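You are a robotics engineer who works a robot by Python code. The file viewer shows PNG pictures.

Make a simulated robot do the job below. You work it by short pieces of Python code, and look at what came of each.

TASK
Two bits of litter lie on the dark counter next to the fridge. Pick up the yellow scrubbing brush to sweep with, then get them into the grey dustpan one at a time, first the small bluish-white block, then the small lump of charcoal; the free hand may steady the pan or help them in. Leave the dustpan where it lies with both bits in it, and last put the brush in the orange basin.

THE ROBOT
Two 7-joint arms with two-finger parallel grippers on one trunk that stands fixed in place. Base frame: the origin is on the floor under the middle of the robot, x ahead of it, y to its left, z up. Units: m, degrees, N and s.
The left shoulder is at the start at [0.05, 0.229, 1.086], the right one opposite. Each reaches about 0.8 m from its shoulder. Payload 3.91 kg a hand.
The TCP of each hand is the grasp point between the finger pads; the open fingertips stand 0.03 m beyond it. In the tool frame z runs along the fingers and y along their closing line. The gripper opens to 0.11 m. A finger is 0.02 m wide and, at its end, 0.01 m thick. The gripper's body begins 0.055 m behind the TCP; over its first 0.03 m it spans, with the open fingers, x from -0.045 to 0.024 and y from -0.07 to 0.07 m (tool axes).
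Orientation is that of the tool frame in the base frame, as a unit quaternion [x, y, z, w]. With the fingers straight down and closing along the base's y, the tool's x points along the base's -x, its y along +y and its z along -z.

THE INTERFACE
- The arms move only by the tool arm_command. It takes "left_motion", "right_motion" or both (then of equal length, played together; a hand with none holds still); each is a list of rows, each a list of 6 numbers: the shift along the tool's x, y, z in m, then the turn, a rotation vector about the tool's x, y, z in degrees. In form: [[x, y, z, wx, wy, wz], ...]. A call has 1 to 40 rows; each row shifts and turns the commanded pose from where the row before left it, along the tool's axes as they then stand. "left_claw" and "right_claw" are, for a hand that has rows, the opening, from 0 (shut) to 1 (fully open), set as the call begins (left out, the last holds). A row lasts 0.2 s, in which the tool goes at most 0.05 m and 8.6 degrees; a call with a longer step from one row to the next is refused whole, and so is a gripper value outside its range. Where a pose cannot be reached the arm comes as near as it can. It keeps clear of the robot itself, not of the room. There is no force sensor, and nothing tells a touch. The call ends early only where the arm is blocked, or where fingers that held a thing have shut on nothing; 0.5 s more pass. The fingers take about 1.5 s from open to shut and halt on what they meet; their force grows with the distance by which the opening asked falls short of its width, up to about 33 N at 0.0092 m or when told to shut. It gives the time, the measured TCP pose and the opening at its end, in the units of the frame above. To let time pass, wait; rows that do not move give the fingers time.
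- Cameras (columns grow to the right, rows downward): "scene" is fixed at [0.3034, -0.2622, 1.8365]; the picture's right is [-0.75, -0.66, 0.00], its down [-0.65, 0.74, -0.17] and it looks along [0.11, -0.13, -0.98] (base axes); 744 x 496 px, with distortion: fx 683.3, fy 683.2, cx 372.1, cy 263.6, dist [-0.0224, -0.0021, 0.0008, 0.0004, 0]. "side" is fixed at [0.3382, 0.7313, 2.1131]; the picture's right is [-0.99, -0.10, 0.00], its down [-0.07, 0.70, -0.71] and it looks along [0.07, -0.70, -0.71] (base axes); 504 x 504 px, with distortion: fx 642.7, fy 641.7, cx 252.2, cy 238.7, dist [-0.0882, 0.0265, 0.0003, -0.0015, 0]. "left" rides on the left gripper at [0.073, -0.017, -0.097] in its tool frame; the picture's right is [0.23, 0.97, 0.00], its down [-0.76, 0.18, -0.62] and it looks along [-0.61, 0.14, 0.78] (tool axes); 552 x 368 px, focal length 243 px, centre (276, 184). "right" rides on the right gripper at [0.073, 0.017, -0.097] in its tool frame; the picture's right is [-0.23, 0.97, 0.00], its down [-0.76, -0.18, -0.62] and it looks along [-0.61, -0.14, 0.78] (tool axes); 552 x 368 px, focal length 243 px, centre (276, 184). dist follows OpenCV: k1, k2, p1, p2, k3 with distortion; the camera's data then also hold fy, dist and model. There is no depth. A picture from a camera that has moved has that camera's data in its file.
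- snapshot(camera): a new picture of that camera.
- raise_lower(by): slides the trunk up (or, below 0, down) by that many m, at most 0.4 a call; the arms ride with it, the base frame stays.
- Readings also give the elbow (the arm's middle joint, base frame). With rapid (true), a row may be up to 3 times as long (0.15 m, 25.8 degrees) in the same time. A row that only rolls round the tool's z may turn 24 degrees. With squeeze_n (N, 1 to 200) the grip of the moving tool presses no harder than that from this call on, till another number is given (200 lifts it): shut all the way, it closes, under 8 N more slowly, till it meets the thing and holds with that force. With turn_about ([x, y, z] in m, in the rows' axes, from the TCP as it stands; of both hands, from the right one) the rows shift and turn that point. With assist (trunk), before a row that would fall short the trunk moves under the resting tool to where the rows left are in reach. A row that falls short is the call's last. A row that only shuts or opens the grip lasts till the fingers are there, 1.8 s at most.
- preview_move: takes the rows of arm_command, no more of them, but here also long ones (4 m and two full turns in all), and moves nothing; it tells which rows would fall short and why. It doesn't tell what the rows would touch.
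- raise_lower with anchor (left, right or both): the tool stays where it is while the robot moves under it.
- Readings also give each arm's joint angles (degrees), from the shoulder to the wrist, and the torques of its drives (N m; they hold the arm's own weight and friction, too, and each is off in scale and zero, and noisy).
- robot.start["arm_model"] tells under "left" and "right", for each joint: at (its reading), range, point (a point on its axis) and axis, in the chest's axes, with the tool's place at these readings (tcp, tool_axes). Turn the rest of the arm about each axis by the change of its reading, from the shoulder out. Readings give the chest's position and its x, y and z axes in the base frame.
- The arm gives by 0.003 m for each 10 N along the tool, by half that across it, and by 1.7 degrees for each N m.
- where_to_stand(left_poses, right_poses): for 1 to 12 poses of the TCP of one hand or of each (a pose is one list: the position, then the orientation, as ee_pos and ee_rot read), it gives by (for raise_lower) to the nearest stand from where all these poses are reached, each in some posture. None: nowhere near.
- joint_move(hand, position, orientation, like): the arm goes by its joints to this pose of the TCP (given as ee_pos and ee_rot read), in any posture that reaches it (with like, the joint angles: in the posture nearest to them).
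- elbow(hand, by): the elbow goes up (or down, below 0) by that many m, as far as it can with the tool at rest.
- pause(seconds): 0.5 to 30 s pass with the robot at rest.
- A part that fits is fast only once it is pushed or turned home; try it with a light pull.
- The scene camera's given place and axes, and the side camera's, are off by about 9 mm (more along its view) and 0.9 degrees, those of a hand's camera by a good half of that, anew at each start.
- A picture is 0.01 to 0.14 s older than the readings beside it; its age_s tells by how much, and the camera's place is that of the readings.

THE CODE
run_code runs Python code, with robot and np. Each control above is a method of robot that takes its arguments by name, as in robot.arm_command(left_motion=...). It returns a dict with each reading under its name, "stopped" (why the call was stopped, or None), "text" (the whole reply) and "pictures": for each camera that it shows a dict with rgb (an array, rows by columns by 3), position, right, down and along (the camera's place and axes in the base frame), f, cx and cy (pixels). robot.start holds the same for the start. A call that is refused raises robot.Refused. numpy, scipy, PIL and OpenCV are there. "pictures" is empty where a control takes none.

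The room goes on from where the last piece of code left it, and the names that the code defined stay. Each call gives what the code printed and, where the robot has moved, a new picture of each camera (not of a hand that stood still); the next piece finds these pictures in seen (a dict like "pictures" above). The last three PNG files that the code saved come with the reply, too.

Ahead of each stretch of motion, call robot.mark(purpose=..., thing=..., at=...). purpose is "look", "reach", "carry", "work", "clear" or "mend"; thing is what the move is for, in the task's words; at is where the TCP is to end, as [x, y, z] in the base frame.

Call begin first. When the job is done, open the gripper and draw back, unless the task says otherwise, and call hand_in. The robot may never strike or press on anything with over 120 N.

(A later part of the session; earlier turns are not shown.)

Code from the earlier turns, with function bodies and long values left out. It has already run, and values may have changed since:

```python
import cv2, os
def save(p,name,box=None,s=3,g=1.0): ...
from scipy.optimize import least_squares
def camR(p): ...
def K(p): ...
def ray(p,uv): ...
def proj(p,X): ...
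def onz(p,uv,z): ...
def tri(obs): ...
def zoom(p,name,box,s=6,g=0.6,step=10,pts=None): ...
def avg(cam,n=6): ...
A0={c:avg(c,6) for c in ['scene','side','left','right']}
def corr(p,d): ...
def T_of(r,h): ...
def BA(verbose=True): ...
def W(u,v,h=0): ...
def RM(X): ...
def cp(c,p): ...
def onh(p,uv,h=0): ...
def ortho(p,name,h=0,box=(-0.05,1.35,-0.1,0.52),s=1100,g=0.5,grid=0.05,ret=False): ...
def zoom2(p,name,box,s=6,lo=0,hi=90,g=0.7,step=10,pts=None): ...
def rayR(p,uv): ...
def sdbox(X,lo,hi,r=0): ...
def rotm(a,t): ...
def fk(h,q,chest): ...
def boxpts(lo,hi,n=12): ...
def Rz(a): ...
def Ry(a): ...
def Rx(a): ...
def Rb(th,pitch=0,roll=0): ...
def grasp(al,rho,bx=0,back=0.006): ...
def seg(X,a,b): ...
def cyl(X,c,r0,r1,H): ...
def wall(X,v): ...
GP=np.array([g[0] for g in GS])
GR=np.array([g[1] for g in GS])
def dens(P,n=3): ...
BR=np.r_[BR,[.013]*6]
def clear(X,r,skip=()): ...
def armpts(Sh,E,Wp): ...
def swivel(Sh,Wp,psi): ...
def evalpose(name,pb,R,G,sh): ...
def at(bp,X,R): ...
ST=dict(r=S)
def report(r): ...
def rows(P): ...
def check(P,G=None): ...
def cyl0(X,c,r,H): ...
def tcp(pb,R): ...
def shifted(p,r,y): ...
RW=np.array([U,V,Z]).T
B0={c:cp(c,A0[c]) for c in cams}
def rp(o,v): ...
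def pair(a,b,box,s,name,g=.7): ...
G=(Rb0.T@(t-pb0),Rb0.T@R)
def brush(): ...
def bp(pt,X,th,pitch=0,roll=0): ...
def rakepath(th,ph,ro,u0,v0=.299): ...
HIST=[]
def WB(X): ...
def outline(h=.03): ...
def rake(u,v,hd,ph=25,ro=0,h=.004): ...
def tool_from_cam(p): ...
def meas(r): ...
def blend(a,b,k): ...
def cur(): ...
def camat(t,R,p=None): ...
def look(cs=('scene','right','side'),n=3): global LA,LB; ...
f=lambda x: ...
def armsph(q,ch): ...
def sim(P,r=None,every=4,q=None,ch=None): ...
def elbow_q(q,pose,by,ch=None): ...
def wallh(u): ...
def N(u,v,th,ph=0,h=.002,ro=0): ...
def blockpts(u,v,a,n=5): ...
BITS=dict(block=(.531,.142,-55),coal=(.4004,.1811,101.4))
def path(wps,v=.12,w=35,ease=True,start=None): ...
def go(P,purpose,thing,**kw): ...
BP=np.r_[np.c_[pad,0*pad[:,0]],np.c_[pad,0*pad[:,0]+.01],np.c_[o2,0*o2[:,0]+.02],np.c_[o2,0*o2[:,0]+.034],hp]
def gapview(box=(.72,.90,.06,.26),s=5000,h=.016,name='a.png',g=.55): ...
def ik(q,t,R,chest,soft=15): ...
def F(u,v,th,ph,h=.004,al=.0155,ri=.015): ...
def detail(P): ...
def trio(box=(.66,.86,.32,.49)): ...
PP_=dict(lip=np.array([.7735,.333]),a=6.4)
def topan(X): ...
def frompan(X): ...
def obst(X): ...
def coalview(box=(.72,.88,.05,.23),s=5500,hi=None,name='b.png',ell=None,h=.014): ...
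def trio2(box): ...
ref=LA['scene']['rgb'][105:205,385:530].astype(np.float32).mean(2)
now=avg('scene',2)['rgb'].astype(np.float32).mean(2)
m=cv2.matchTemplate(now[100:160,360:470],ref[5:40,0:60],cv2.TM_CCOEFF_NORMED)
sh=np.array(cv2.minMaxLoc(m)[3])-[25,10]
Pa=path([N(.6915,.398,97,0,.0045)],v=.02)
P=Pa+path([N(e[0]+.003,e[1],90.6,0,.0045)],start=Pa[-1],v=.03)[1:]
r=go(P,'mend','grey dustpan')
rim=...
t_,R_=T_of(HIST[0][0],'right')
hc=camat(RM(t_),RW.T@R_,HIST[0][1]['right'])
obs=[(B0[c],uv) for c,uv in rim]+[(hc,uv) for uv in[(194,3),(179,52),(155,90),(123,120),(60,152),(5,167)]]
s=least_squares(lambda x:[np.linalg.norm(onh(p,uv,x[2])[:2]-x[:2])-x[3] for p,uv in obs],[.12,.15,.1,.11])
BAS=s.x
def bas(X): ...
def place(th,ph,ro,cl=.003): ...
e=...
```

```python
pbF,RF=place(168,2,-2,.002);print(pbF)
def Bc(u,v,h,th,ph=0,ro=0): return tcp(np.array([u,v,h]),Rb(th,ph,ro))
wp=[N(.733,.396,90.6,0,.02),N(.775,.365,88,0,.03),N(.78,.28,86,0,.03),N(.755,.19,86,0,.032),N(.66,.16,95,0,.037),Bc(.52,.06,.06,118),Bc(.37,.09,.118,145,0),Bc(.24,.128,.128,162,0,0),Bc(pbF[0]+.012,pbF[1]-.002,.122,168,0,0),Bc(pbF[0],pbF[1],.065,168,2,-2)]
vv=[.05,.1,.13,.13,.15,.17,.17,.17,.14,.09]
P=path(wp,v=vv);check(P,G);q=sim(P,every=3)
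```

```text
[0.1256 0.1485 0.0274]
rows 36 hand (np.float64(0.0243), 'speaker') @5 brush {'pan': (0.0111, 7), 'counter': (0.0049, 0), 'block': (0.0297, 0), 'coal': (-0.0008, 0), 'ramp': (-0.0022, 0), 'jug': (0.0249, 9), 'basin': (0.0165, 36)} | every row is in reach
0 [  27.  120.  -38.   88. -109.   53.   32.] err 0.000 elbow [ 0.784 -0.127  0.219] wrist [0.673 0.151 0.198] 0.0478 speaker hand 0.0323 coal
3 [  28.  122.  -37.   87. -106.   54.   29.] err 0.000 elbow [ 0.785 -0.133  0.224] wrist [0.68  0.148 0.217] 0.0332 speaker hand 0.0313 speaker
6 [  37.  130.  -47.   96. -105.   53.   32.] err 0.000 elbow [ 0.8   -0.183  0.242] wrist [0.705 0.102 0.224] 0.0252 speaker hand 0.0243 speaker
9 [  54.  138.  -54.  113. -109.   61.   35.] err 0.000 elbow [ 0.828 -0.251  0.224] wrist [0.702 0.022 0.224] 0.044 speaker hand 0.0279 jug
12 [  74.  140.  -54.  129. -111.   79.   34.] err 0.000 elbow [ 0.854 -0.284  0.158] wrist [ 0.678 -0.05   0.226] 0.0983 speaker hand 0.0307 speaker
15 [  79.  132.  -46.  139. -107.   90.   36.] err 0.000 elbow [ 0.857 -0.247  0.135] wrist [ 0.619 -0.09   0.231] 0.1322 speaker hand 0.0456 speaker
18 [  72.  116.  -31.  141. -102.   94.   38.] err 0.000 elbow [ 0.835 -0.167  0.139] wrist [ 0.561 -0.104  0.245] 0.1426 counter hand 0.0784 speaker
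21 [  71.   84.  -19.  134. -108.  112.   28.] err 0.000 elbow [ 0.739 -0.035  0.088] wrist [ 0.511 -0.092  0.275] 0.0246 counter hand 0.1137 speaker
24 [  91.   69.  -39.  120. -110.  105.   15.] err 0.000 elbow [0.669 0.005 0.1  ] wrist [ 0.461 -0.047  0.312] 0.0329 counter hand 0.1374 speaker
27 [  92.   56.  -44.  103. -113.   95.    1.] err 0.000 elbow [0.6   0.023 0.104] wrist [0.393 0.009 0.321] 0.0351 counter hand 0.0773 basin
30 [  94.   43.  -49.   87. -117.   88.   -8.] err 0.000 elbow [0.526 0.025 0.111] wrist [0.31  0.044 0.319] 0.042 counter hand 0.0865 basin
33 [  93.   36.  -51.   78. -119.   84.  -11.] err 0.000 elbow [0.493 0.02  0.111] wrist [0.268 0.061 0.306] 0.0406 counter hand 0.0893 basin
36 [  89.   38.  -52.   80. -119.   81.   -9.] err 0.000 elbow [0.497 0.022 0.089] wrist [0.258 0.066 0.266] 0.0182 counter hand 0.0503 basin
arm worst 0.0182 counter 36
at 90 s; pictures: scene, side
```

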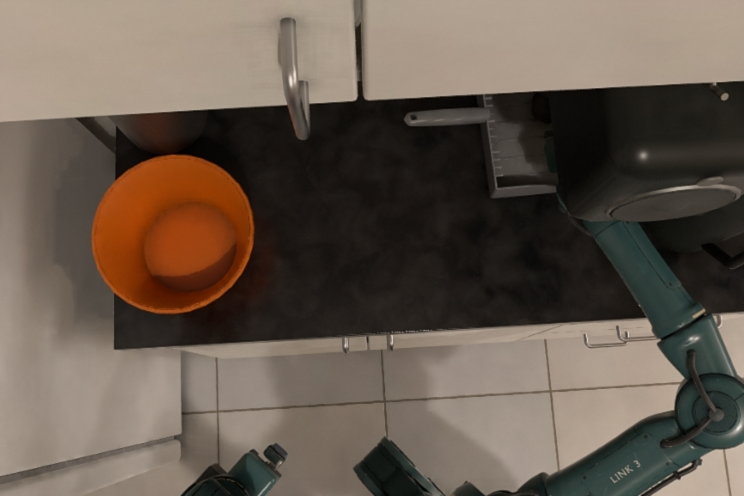

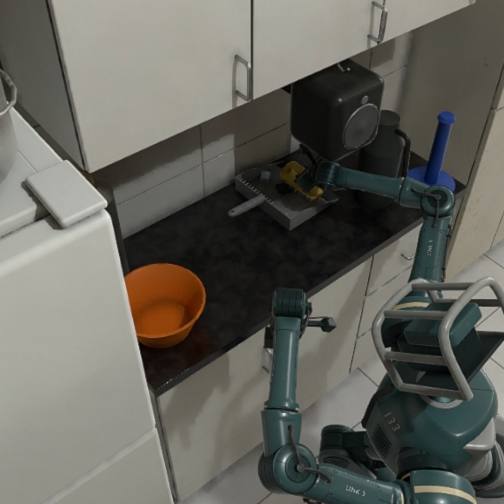

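```python
wp1=[N(.733,.396,90.6,0,.02),N(.775,.365,88,0,.03),N(.78,.28,86,0,.03),N(.755,.19,86,0,.032),N(.66,.165,88,0,.036),Bc(.50,.085,.042,98)]
P1=path(wp1,v=[.05,.1,.13,.13,.15,.17]);check(P1,G);q=sim(P1,every=6)
ch=np.array(ST['r']['chest position'])+[0,0,.085]
wp2=[Bc(.37,.105,.127,135,0),Bc(.24,.13,.127,160,0,0),Bc(pbF[0]+.012,pbF[1]-.002,.122,168,0,0),Bc(pbF[0],pbF[1],.065,168,2,-2)]
P2=path(wp2+[tcp(pbF,RF)],v=[.17,.17,.14,.09,.05],start=(P1[-1][0]+[0,0,.085],P1[-1][1]));q=sim(P2,q=q,ch=ch,every=3)
```

```text
rows 21 hand (np.float64(0.0243), 'speaker') @5 brush {'pan': (0.0111, 7), 'counter': (0.0049, 0), 'block': (0.0297, 0), 'coal': (-0.0008, 0), 'ramp': (-0.0022, 0), 'jug': (0.025, 9)} | every row is in reach
0 [  27.  120.  -38.   88. -109.   53.   32.] err 0.000 elbow [ 0.784 -0.127  0.219] wrist [0.673 0.151 0.198] 0.0478 speaker hand 0.0323 coal
6 [  37.  130.  -47.   96. -105.   53.   31.] err 0.000 elbow [ 0.8   -0.181  0.241] wrist [0.706 0.104 0.224] 0.0252 speaker hand 0.0243 speaker
12 [  73.  140.  -54.  128. -111.   78.   33.] err 0.000 elbow [ 0.854 -0.284  0.159] wrist [ 0.68  -0.048  0.226] 0.097 speaker hand 0.0304 speaker
18 [  48.  115.  -18.  138. -107.  103.   58.] err 0.000 elbow [ 0.81  -0.139  0.18 ] wrist [ 0.52  -0.08   0.233] 0.1353 jugh hand 0.0704 speaker
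21 [  16.  118.    9.  134. -104.   98.   65.] err 0.000 elbow [ 0.761 -0.105  0.229] wrist [ 0.462 -0.076  0.236] 0.129 speaker hand 0.0872 counter
arm worst 0.0252 speaker 6
0 [  16.  118.    9.  134. -104.   98.   65.] err 0.000 elbow [ 0.761 -0.105  0.314] wrist [ 0.462 -0.076  0.321] 0.1141 speaker hand 0.0859 speaker
3 [  14.  115.   12.  134. -106.   89.   55.] err 0.000 elbow [ 0.76  -0.095  0.303] wrist [ 0.461 -0.074  0.321] 0.105 speaker hand 0.1064 speaker
6 [   2.  116.   20.  128. -106.   71.   43.] err 0.000 elbow [ 0.739 -0.08   0.311] wrist [ 0.44  -0.05   0.321] 0.0896 speaker hand 0.1437 speaker
9 [-16. 124.  29. 115. -98.  48.  25.] err 0.000 elbow [ 0.685 -0.058  0.336] wrist [0.391 0.002 0.321] 0.0678 speaker hand 0.0795 basin
12 [-34. 135.  40.  98. -88.  38.  10.] err 0.000 elbow [ 0.603 -0.035  0.348] wrist [0.313 0.042 0.319] 0.045 speaker hand 0.0838 basin
15 [-47. 138.  51.  88. -87.  39.   5.] err 0.000 elbow [ 0.559 -0.014  0.323] wrist [0.268 0.061 0.306] 0.0335 speaker hand 0.0892 basin
18 [-54. 138.  53.  88. -93.  37.   9.] err 0.000 elbow [ 0.548 -0.001  0.299] wrist [0.258 0.066 0.257] 0.0302 speaker hand 0.0419 basin
21 [-55. 138.  50.  90. -97.  33.  13.] err 0.000 elbow [0.545 0.    0.295] wrist [0.258 0.066 0.231] 0.0311 speaker hand 0.0176 basin
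22 [-55. 139.  49.  90. -97.  33.  14.] err 0.000 elbow [0.544 0.    0.295] wrist [0.258 0.066 0.228] 0.0313 speaker hand 0.0157 basin
arm worst 0.0302 speaker 18
at 90 s; pictures: scene, side
```

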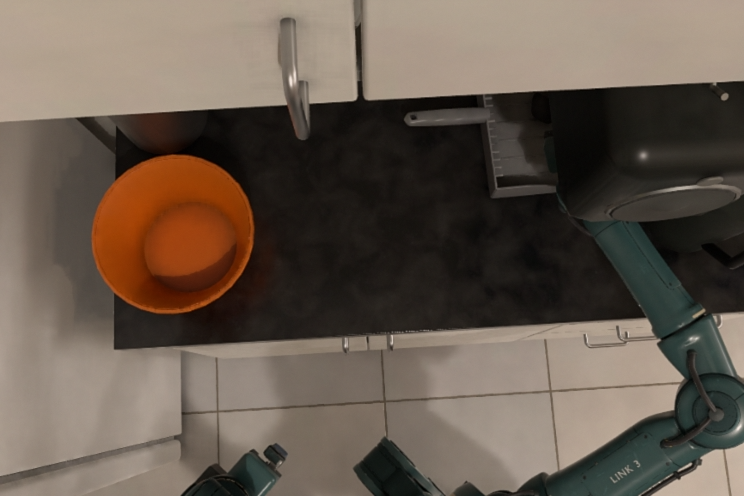

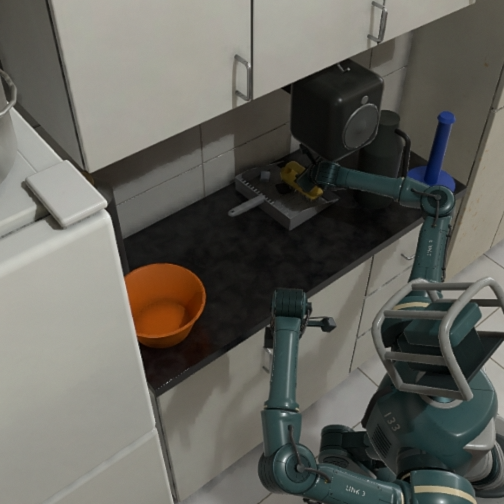

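```python
r=go(P1,'carry','yellow scrubbing brush')
if not r['stopped']:
    tgt=(ST['cmd'][0]+[0,0,.085],ST['cmd'][1]);robot.mark(purpose='carry',thing='yellow scrubbing brush',at=[float(a) for a in W(*tgt[0])])
    r=robot.raise_lower(by=.085);m=meas(r);print(m[0]-tgt[0]);ST['cmd']=blend(tgt,m,.5);ST['est']=blend(tgt,m,.7);report(r)
look()
P2=path(wp2,v=[.17,.17,.14,.09]);check(P2+path([tcp(pbF,RF)],v=.05,start=P2[-1])[1:],G);q=sim(P2,every=4)
zoom(LB['side'],'c.png',(215,140,365,240),s=7.5,g=.5)
zoom(LB['right'],'a.png',(100,0,400,270),s=3,g=.6,step=20,pts=outline())
```

```text
t=94.9 stop None tcp [0.4973 0.0698 0.1179] w 0.026 q [15.8, 121.1, 8.1, 134.1, -102.6, 94.9, 66.4] elbow [ 0.7577 -0.1121  0.2412] chest h 0.081 tau [4.0, 10.97, 5.72, -5.33, -1.41, 0.14, -0.01]
miss [-0.0004 -0.0002 -0.0014] [ 0.12  0.09 -0.14] nose [0.4873 0.175  0.0412] th 97.9 arm 0.1315 speaker
[-0.0002  0.0006 -0.002 ]
t=96.6 stop None tcp [0.4973 0.0703 0.2019] w 0.026 q [15.8, 120.6, 7.9, 134.3, -103.0, 95.1, 66.4] elbow [ 0.7616 -0.1154  0.3257] chest h 0.167 tau [3.9, 11.94, 6.16, -4.93, -1.2, 0.31, -0.05]
rows 25 hand (np.float64(0.0157), 'basin') @25 brush {'basin': (0.0028, 25), 'counter': (0.0244, 25)} | every row is in reach
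0 [  16.  121.    8.  134. -103.   95.   66.] err 0.000 elbow [ 0.76  -0.114  0.326] wrist [ 0.462 -0.075  0.319] 0.122 speaker hand 0.0866 speaker
4 [  12.  117.   12.  133. -105.   82.   52.] err 0.000 elbow [ 0.756 -0.098  0.312] wrist [ 0.457 -0.069  0.321] 0.1068 speaker hand 0.1168 speaker
8 [  -6.  120.   23.  122. -103.   58.   34.] err 0.000 elbow [ 0.715 -0.072  0.328] wrist [ 0.418 -0.025  0.32 ] 0.0822 speaker hand 0.1085 basin
12 [-30. 133.  37. 101. -89.  38.  12.] err 0.000 elbow [ 0.618 -0.041  0.35 ] wrist [0.329 0.036 0.32 ] 0.0509 speaker hand 0.076 basin
16 [-48. 138.  52.  87. -87.  39.   4.] err 0.000 elbow [ 0.558 -0.012  0.319] wrist [0.267 0.061 0.304] 0.0327 speaker hand 0.0882 basin
19 [-54. 138.  54.  88. -92.  38.   8.] err 0.000 elbow [ 0.549 -0.002  0.299] wrist [0.258 0.066 0.266] 0.0301 speaker hand 0.0503 basin
arm worst 0.03 speaker 18
at 97 s; pictures: scene, right, left, side, c.png, a.png
```

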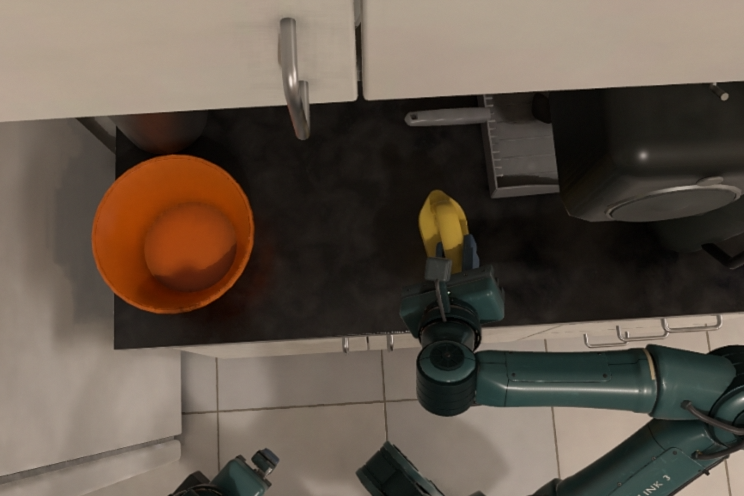

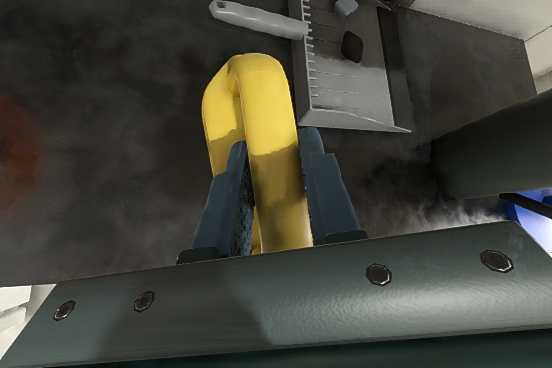

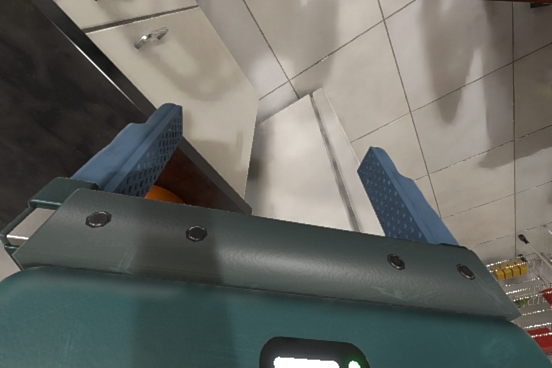

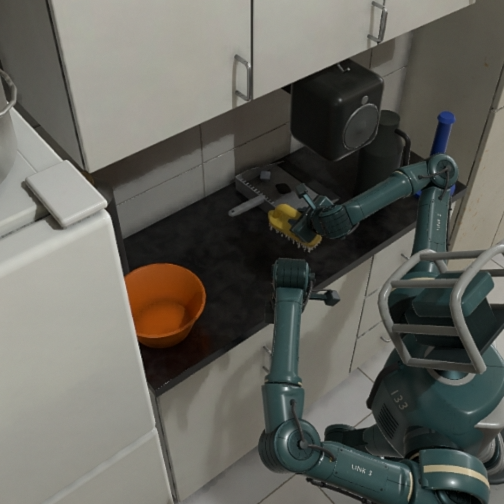

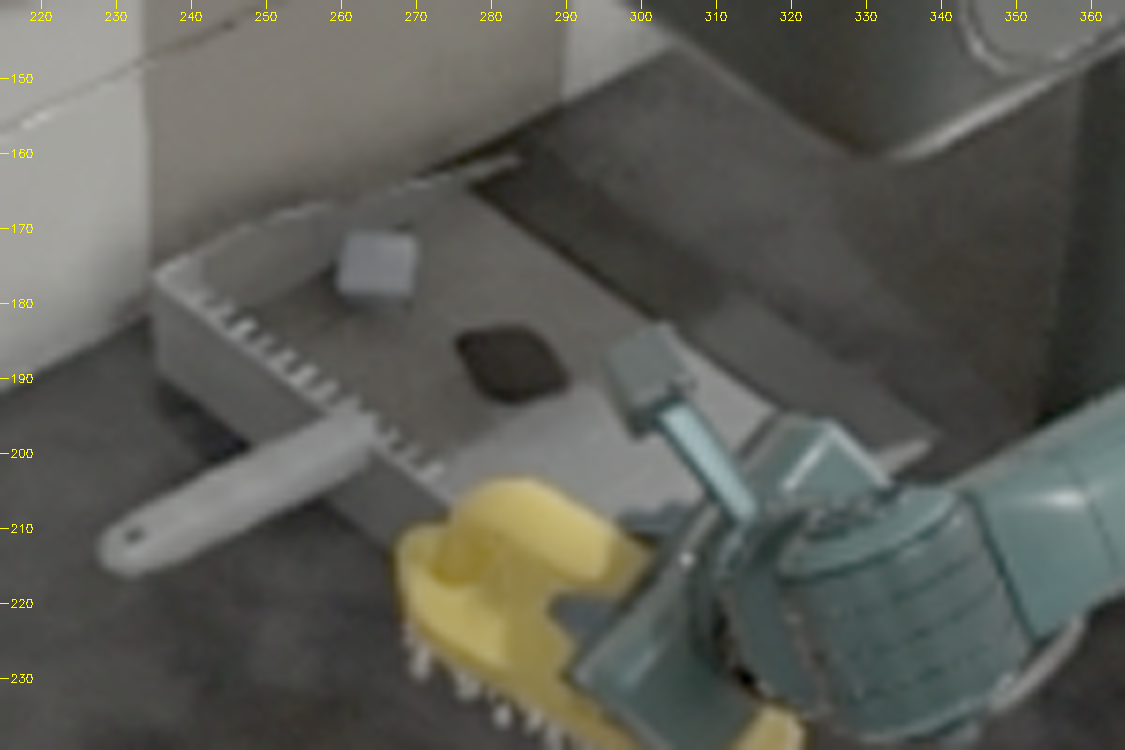

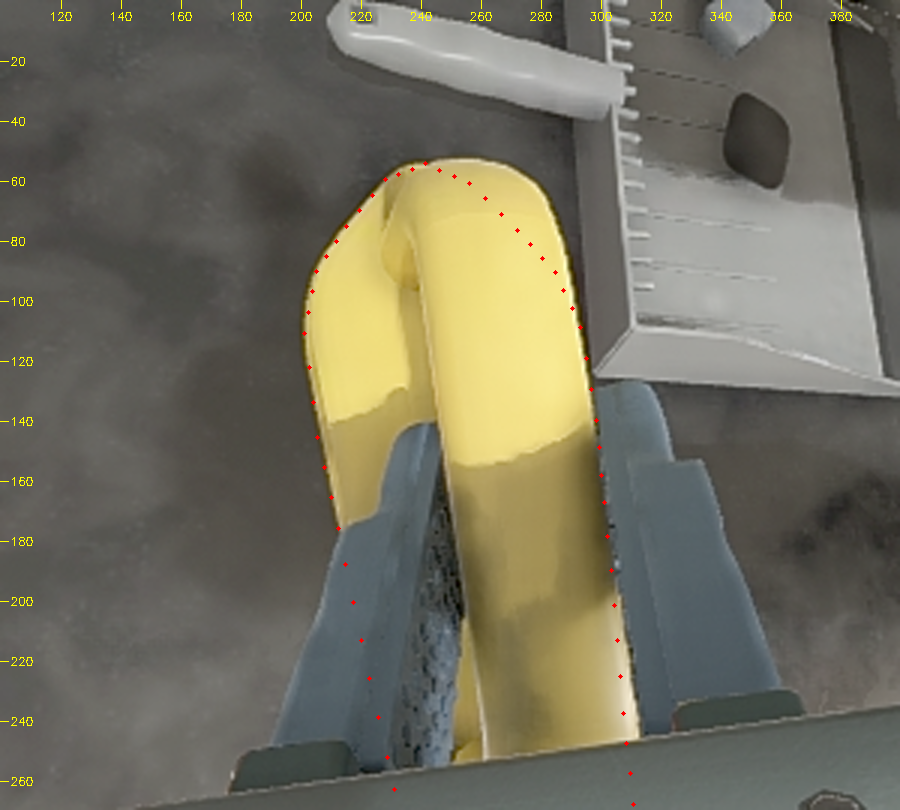

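```python
import inspect
print(cur())
print(len(P2))
print(pbF)
for w_ in wp2: print(np.round(RM(w_[0]),3) if isinstance(w_,(tuple,list)) else w_)
```

```text
(array([0.4973, 0.0703, 0.2019]), array([[-0.3965,  0.8984,  0.1889],
       [ 0.6322,  0.1181,  0.7657],
       [ 0.6656,  0.423 , -0.6148]]))
20
[0.1256 0.1485 0.0274]
[ 0.096 -0.278 -0.6  ]
[ 0.163 -0.387 -0.6  ]
[ 0.222 -0.472 -0.605]
[ 0.228 -0.486 -0.662]
at 97 s; pictures: none, as the robot has not moved
```

```python
for w_ in wp2: print(np.round(w_[0],3))
print(tcp(pbF,RF))
check(P2,G)
q=sim(P2,every=3)
for t,R in P2[::2]:
    Rr=R@G[1].T; pb=t-Rr@G[0]
    print(t.round(3),pb.round(3),'th %.1f'%np.degrees(np.arctan2(Rr[1,0],Rr[0,0])))
from PIL import Image
s=robot.snapshot(camera='scene')['pictures']['scene'];Image.fromarray(s['rgb']).save('s.png')
s=robot.snapshot(camera='side')['pictures']['side'];Image.fromarray(s['rgb']).save('d.png')
s=robot.snapshot(camera='right')['pictures']['right'];Image.fromarray(s['rgb']).save('r.png')
```

```text
[0.377 0.091 0.204]
[0.252 0.121 0.204]
[0.151 0.139 0.199]
[0.137 0.144 0.142]
(array([0.1368, 0.1442, 0.1047]), array([[-0.7472,  0.183 , -0.6389],
       [-0.1304,  0.9023,  0.4108],
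       [ 0.6517,  0.3903, -0.6504]]))
rows 19 hand (np.float64(0.0503), 'basin') @19 brush {'basin': (0.0165, 19)} | every row is in reach
0 [  16.  121.    8.  134. -103.   95.   66.] err 0.000 elbow [ 0.76  -0.114  0.326] wrist [ 0.462 -0.075  0.319] 0.122 speaker hand 0.0866 speaker
3 [  15.  118.   10.  134. -105.   87.   57.] err 0.000 elbow [ 0.76  -0.104  0.314] wrist [ 0.461 -0.074  0.32 ] 0.1125 speaker hand 0.1056 speaker
6 [   5.  117.   18.  129. -105.   71.   44.] err 0.000 elbow [ 0.741 -0.086  0.316] wrist [ 0.442 -0.052  0.321] 0.0953 speaker hand 0.14 speaker
9 [-12. 123.  27. 117. -99.  51.  28.] err 0.000 elbow [ 0.695 -0.064  0.335] wrist [ 0.4   -0.006  0.321] 0.073 speaker hand 0.0868 basin
12 [-30. 133.  37. 101. -89.  38.  12.] err 0.000 elbow [ 0.618 -0.041  0.35 ] wrist [0.329 0.036 0.32 ] 0.0509 speaker hand 0.076 basin
15 [-45. 138.  50.  88. -86.  39.   4.] err 0.000 elbow [ 0.564 -0.018  0.328] wrist [0.273 0.058 0.314] 0.035 speaker hand 0.0979 basin
18 [-53. 138.  54.  87. -91.  39.   7.] err 0.000 elbow [ 0.55  -0.003  0.301] wrist [0.259 0.066 0.273] 0.03 speaker hand 0.0574 basin
19 [-54. 138.  54.  88. -92.  38.   8.] err 0.000 elbow [ 0.549 -0.002  0.299] wrist [0.258 0.066 0.266] 0.0301 speaker hand 0.0503 basin
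arm worst 0.03 speaker 18
[0.497 0.07  0.202] [0.5   0.085 0.126] th 97.9
[0.479 0.073 0.203] [0.479 0.088 0.126] th 105.3
[0.439 0.079 0.203] [0.436 0.094 0.127] th 118.6
[0.392 0.088 0.204] [0.386 0.102 0.127] th 131.3
[0.336 0.101 0.204] [0.327 0.113 0.127] th 144.6
[0.272 0.117 0.204] [0.26  0.126 0.127] th 157.4
[0.211 0.128 0.203] [0.198 0.137 0.126] th 163.8
[0.158 0.137 0.2  ] [0.145 0.145 0.123] th 167.6
[0.143 0.142 0.186] [0.13  0.148 0.109] th 168.2
[0.137 0.144 0.15 ] [0.125 0.149 0.073] th 168.1
at 97 s; pictures: scene, side, s.png, d.png, r.png
```

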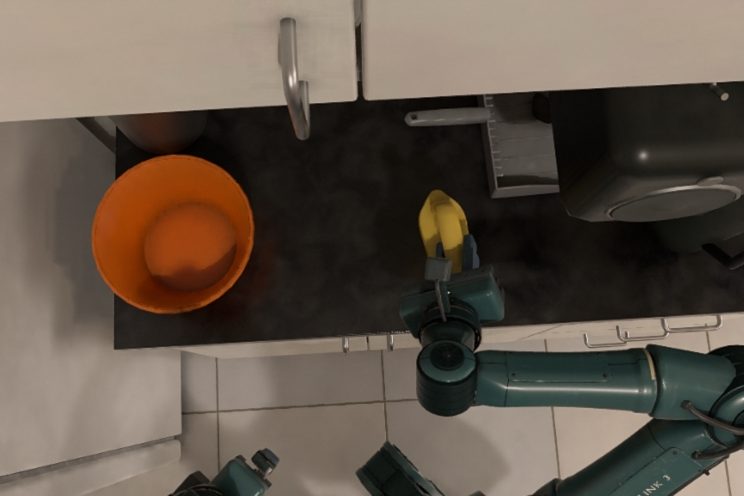

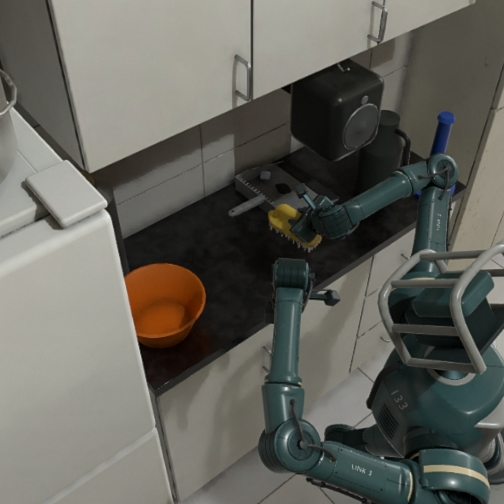

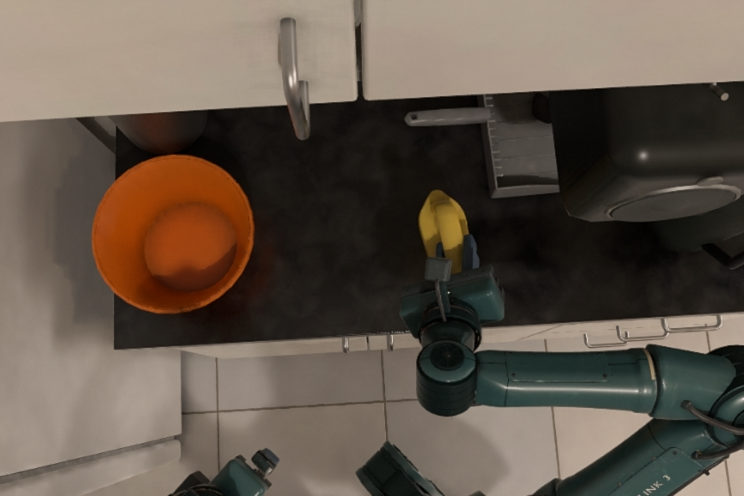

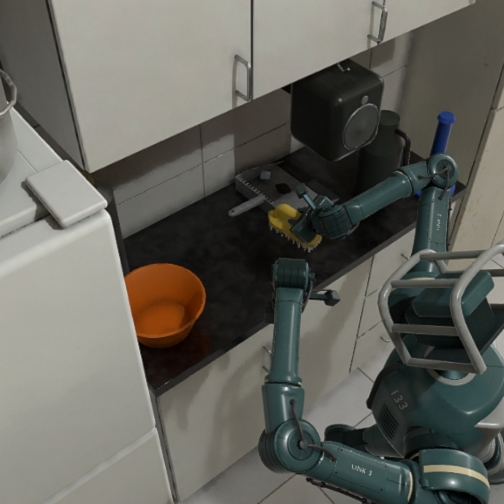

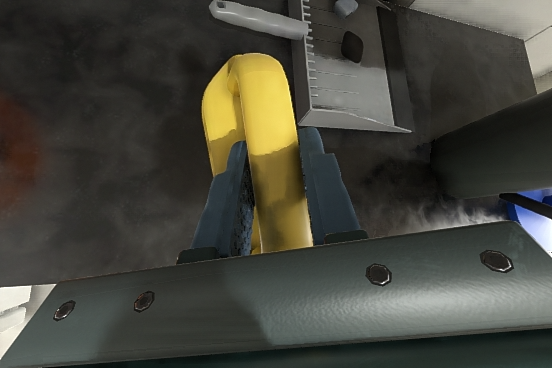

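```python
r=go(P2,'carry','yellow scrubbing brush')
```

```text
t=100.7 stop None tcp [0.1362 0.1437 0.1428] w 0.026 q [-47.6, 142.6, 42.9, 87.6, -85.0, 31.5, 7.6] elbow [ 0.5396 -0.0167  0.3247] chest h 0.167 tau [11.29, 5.09, 7.39, -4.63, -0.39, -1.11, 0.04]
miss [-0.001  -0.0008  0.0008] [ 0.09 -0.26 -0.11] nose [0.0358 0.1669 0.0626] th 168.0 arm 0.0445 speaker
at 101 s; pictures: scene, right, side
```

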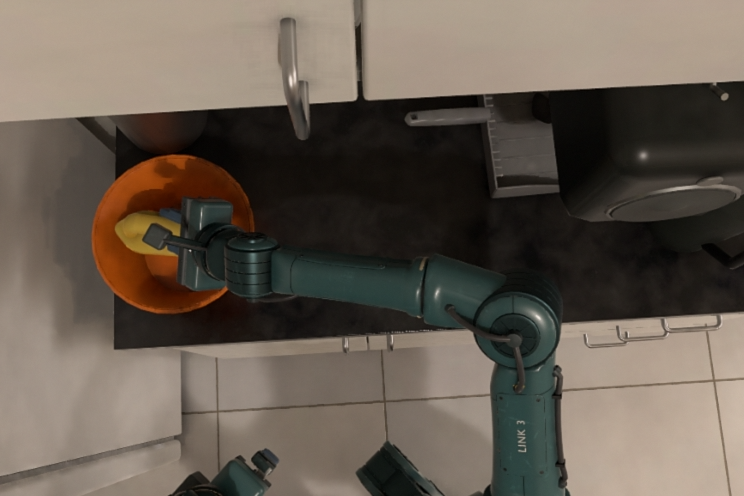

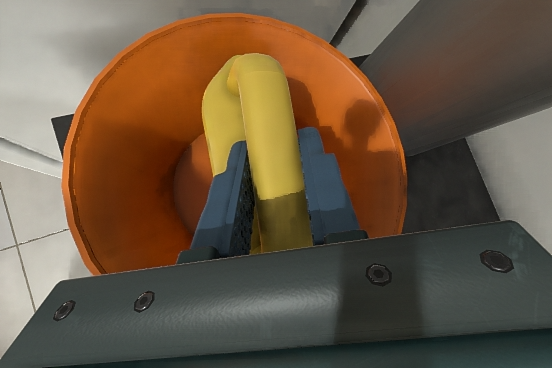

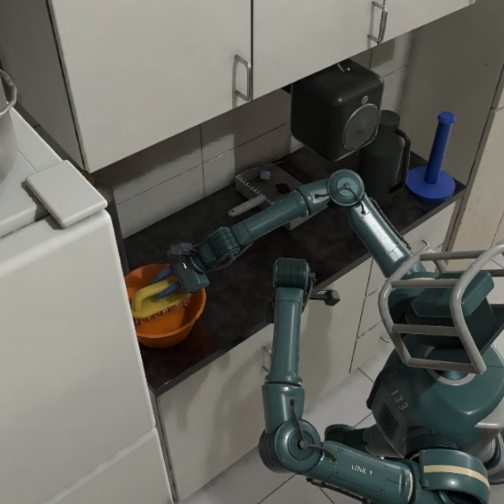

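```python
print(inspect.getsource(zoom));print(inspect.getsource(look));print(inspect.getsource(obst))
look()
a=np.linspace(0,2*np.pi,48,endpoint=False)
rim=np.c_[.119+.115*np.cos(a),.151+.115*np.sin(a),np.full(48,.102)]
flo=np.c_[.119+.072*np.cos(a),.151+.072*np.sin(a),np.full(48,.004)]
print(type(LA),LA.keys() if isinstance(LA,dict) else None)
```

```text
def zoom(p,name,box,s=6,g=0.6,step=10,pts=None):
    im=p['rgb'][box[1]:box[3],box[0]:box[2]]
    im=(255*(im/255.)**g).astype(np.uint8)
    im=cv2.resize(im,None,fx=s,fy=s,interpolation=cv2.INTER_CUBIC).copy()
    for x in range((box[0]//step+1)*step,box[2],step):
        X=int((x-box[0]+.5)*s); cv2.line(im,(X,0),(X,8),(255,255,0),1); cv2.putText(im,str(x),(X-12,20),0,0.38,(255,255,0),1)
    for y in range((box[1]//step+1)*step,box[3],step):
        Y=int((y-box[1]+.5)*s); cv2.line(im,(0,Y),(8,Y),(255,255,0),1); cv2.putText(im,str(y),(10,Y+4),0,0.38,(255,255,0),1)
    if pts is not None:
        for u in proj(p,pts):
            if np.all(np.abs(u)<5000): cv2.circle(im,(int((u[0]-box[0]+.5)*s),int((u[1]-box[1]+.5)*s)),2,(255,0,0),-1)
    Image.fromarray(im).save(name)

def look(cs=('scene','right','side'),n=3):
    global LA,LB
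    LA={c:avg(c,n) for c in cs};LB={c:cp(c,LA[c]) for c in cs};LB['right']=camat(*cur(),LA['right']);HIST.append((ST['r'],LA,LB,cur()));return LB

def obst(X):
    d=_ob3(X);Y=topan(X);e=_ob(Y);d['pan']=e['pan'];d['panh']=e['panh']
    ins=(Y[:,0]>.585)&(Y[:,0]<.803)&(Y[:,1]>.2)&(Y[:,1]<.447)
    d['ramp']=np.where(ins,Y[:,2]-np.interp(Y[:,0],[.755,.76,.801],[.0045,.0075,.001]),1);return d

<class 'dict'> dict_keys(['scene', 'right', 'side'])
at 101 s; pictures: none, as the robot has not moved
```

```python
pb,Rr=brush()
try:
    zoom(LB['right'],'a.png',(0,0,552,368),s=2,g=.8,step=50,pts=np.r_[rim,flo])
    zoom(LB['scene'],'b.png',(70,130,290,330),s=4,g=.8,step=20,pts=np.r_[rim,flo,pb+BP@Rr.T])
    zoom(LB['side'],'c.png',(100,220,260,370),s=6,g=.8,step=20,pts=np.r_[rim,pb+BP@Rr.T])
except Exception as e: print(e)
```

```text
at 101 s; pictures: a.png, b.png, c.png
```

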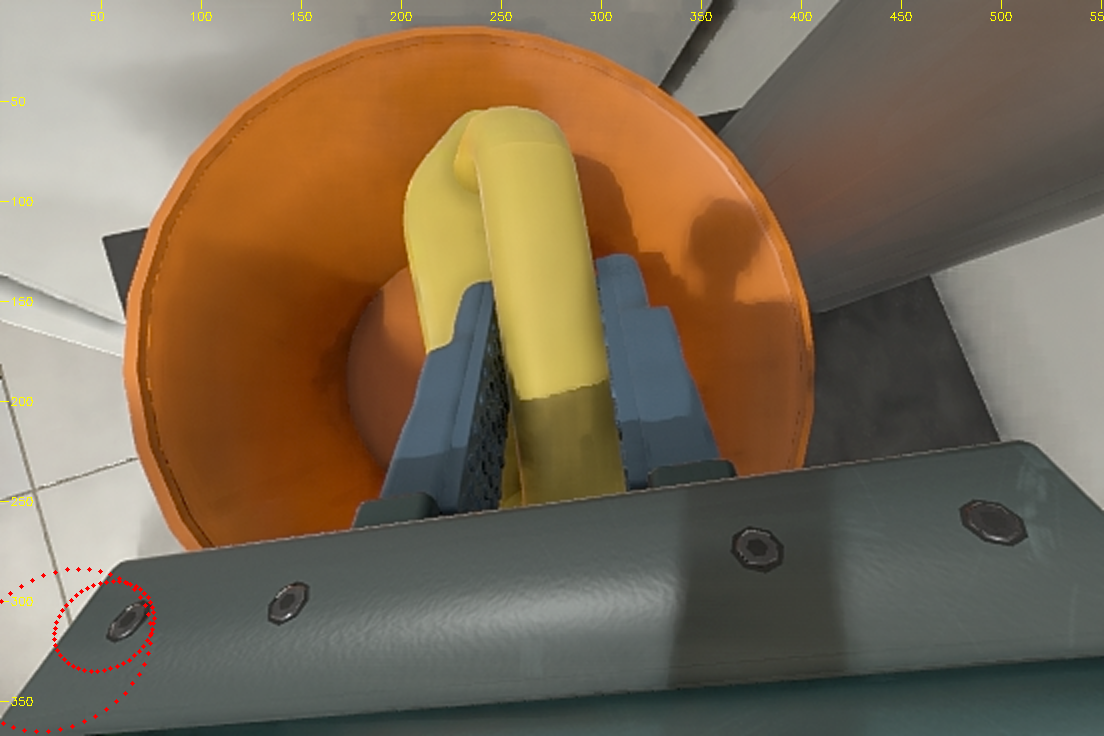

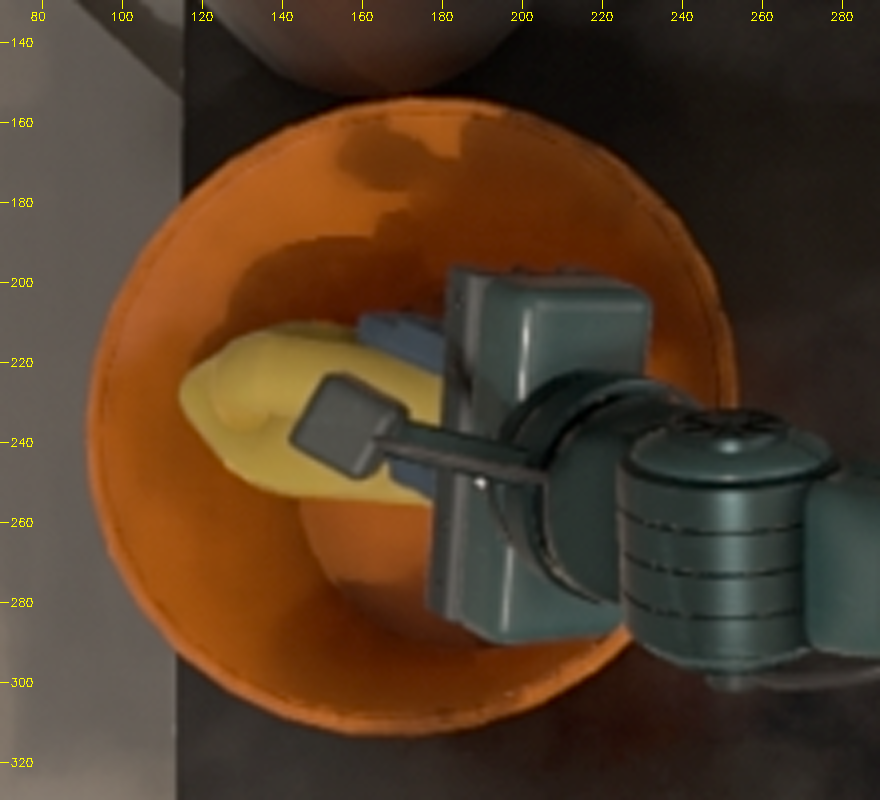

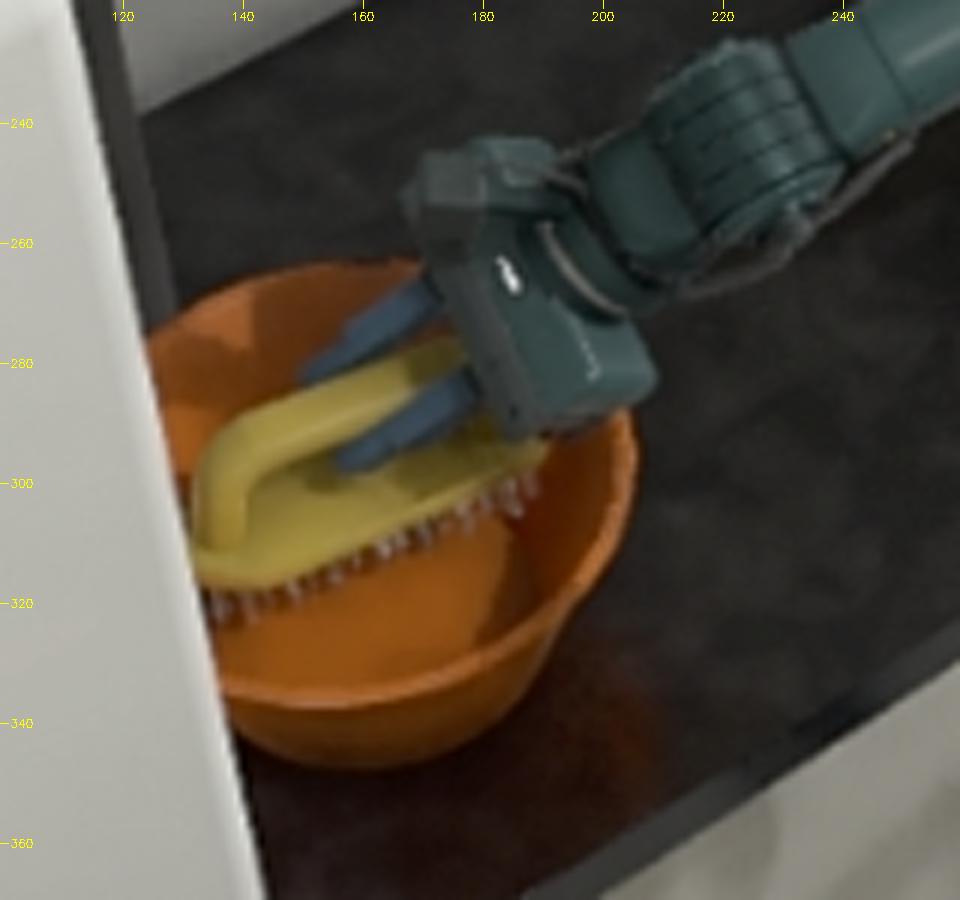

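```python
WB=lambda X:np.array([W(*x) for x in X])
zoom(LB['right'],'a.png',(0,0,552,368),s=2,g=.8,step=50,pts=WB(np.r_[rim,flo]))
zoom(LB['scene'],'b.png',(70,130,290,330),s=4,g=.8,step=20,pts=WB(np.r_[rim,flo,pb+BP@Rr.T]))
zoom(LB['side'],'c.png',(100,220,260,370),s=6,g=.8,step=20,pts=WB(np.r_[rim,pb+BP@Rr.T]))
```

```text
at 101 s; pictures: a.png, b.png, c.png
```

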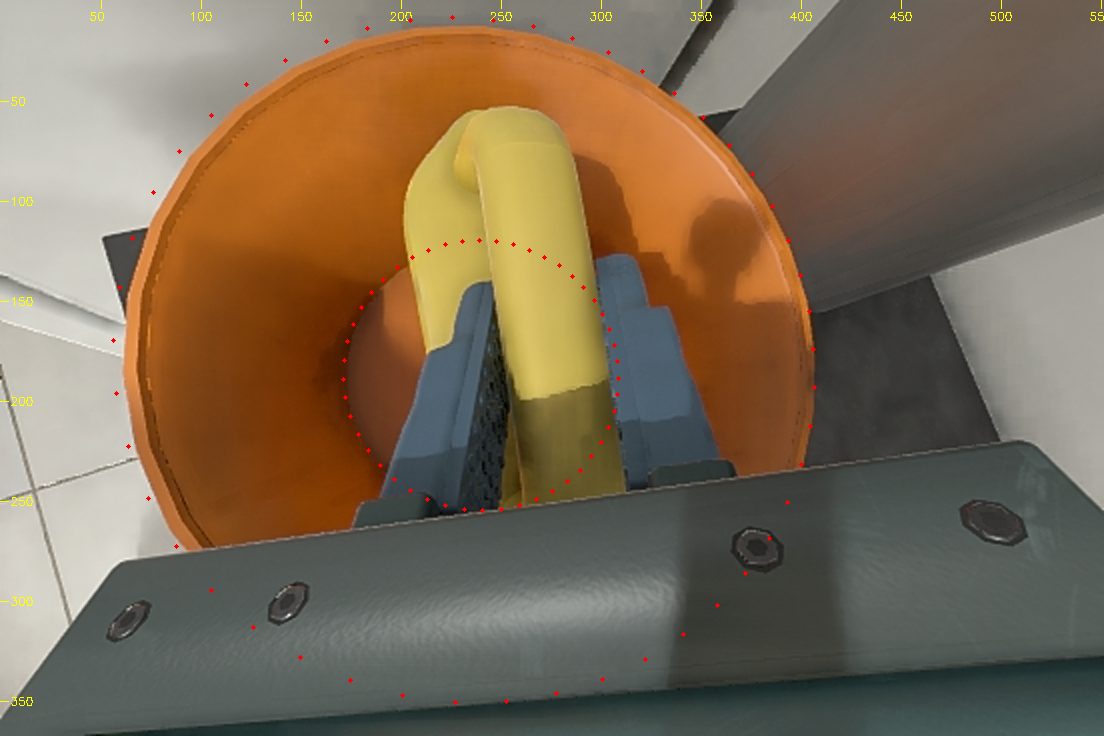

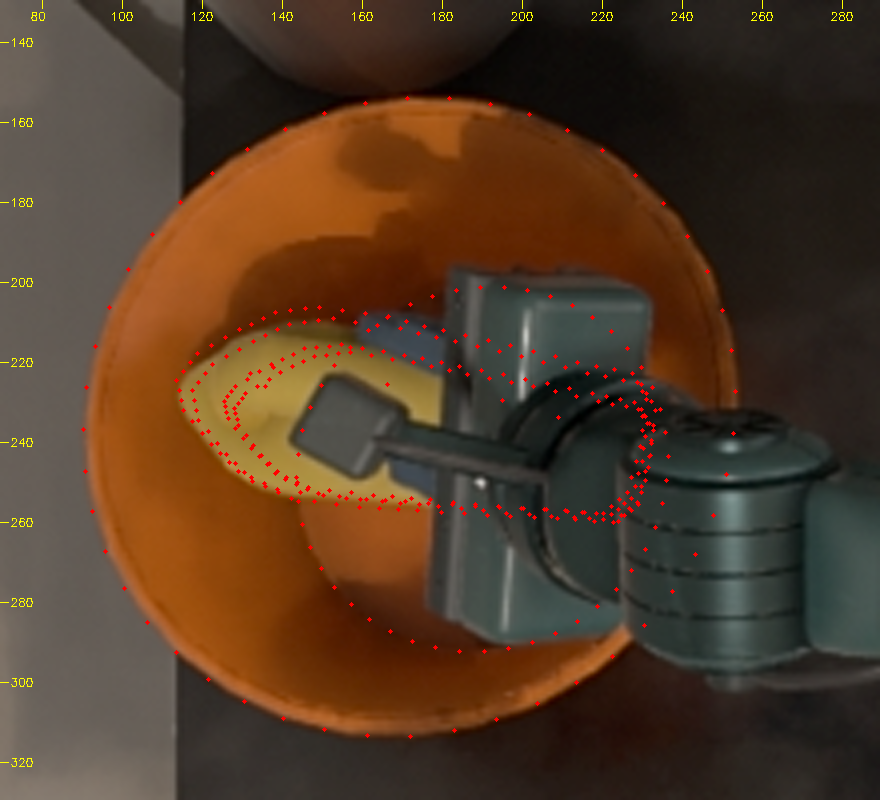

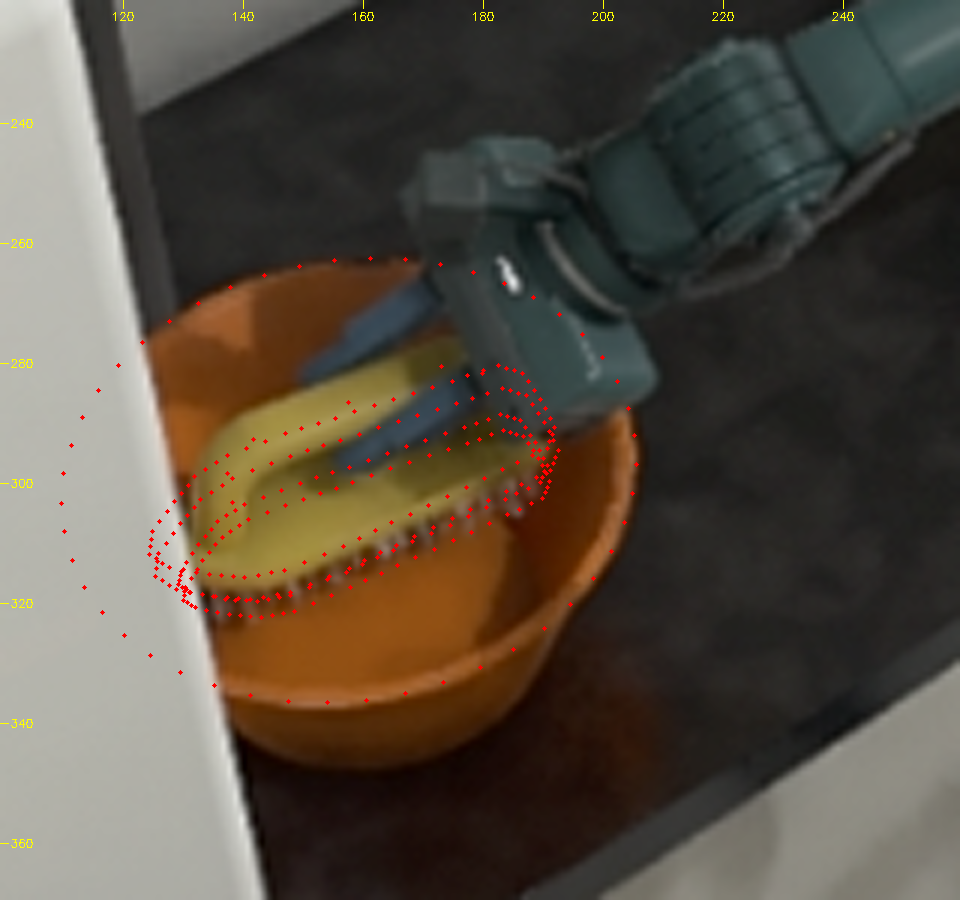

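```python
pbF2=np.array([.1262,.1492,.0225])
P3=path([tcp(pbF2,RF)],v=.05);check(P3,G);sim(P3,every=0)
r=go(P3,'carry','yellow scrubbing brush')
look()
pb,Rr=brush()
zoom(LB['right'],'a.png',(0,0,552,368),s=2,g=.8,step=50,pts=WB(np.r_[rim,flo]))
zoom(LB['scene'],'b.png',(70,130,290,330),s=4,g=.8,step=20,pts=WB(np.r_[rim,flo]))
zoom(LB['side'],'c.png',(100,220,260,370),s=6,g=.8,step=20,pts=WB(np.r_[rim]))
```

```text
rows 7 hand (np.float64(0.0115), 'basin') @7 brush {'basin': (0.0015, 7), 'counter': (0.0195, 7)} | every row is in reach
7 [-56. 139.  49.  90. -98.  32.  14.] err 0.000 elbow [0.544 0.001 0.293] wrist [0.259 0.067 0.223] 0.0314 speaker hand 0.0115 basin
arm worst 0.0305 speaker 4
t=102.4 stop None tcp [0.1368 0.1444 0.1003] w 0.026 q [-50.9, 142.6, 40.3, 89.6, -93.6, 26.9, 15.5] elbow [ 0.5342 -0.009   0.3163] chest h 0.167 tau [11.07, 4.72, 7.73, -5.11, -0.33, -0.9, -0.01]
miss [-0.001  -0.0008  0.0009] [ 0.06 -0.19  0.18] nose [0.0365 0.1676 0.02  ] th 168.1 arm 0.0424 speaker
at 102 s; pictures: scene, right, side, a.png, b.png, c.png
```

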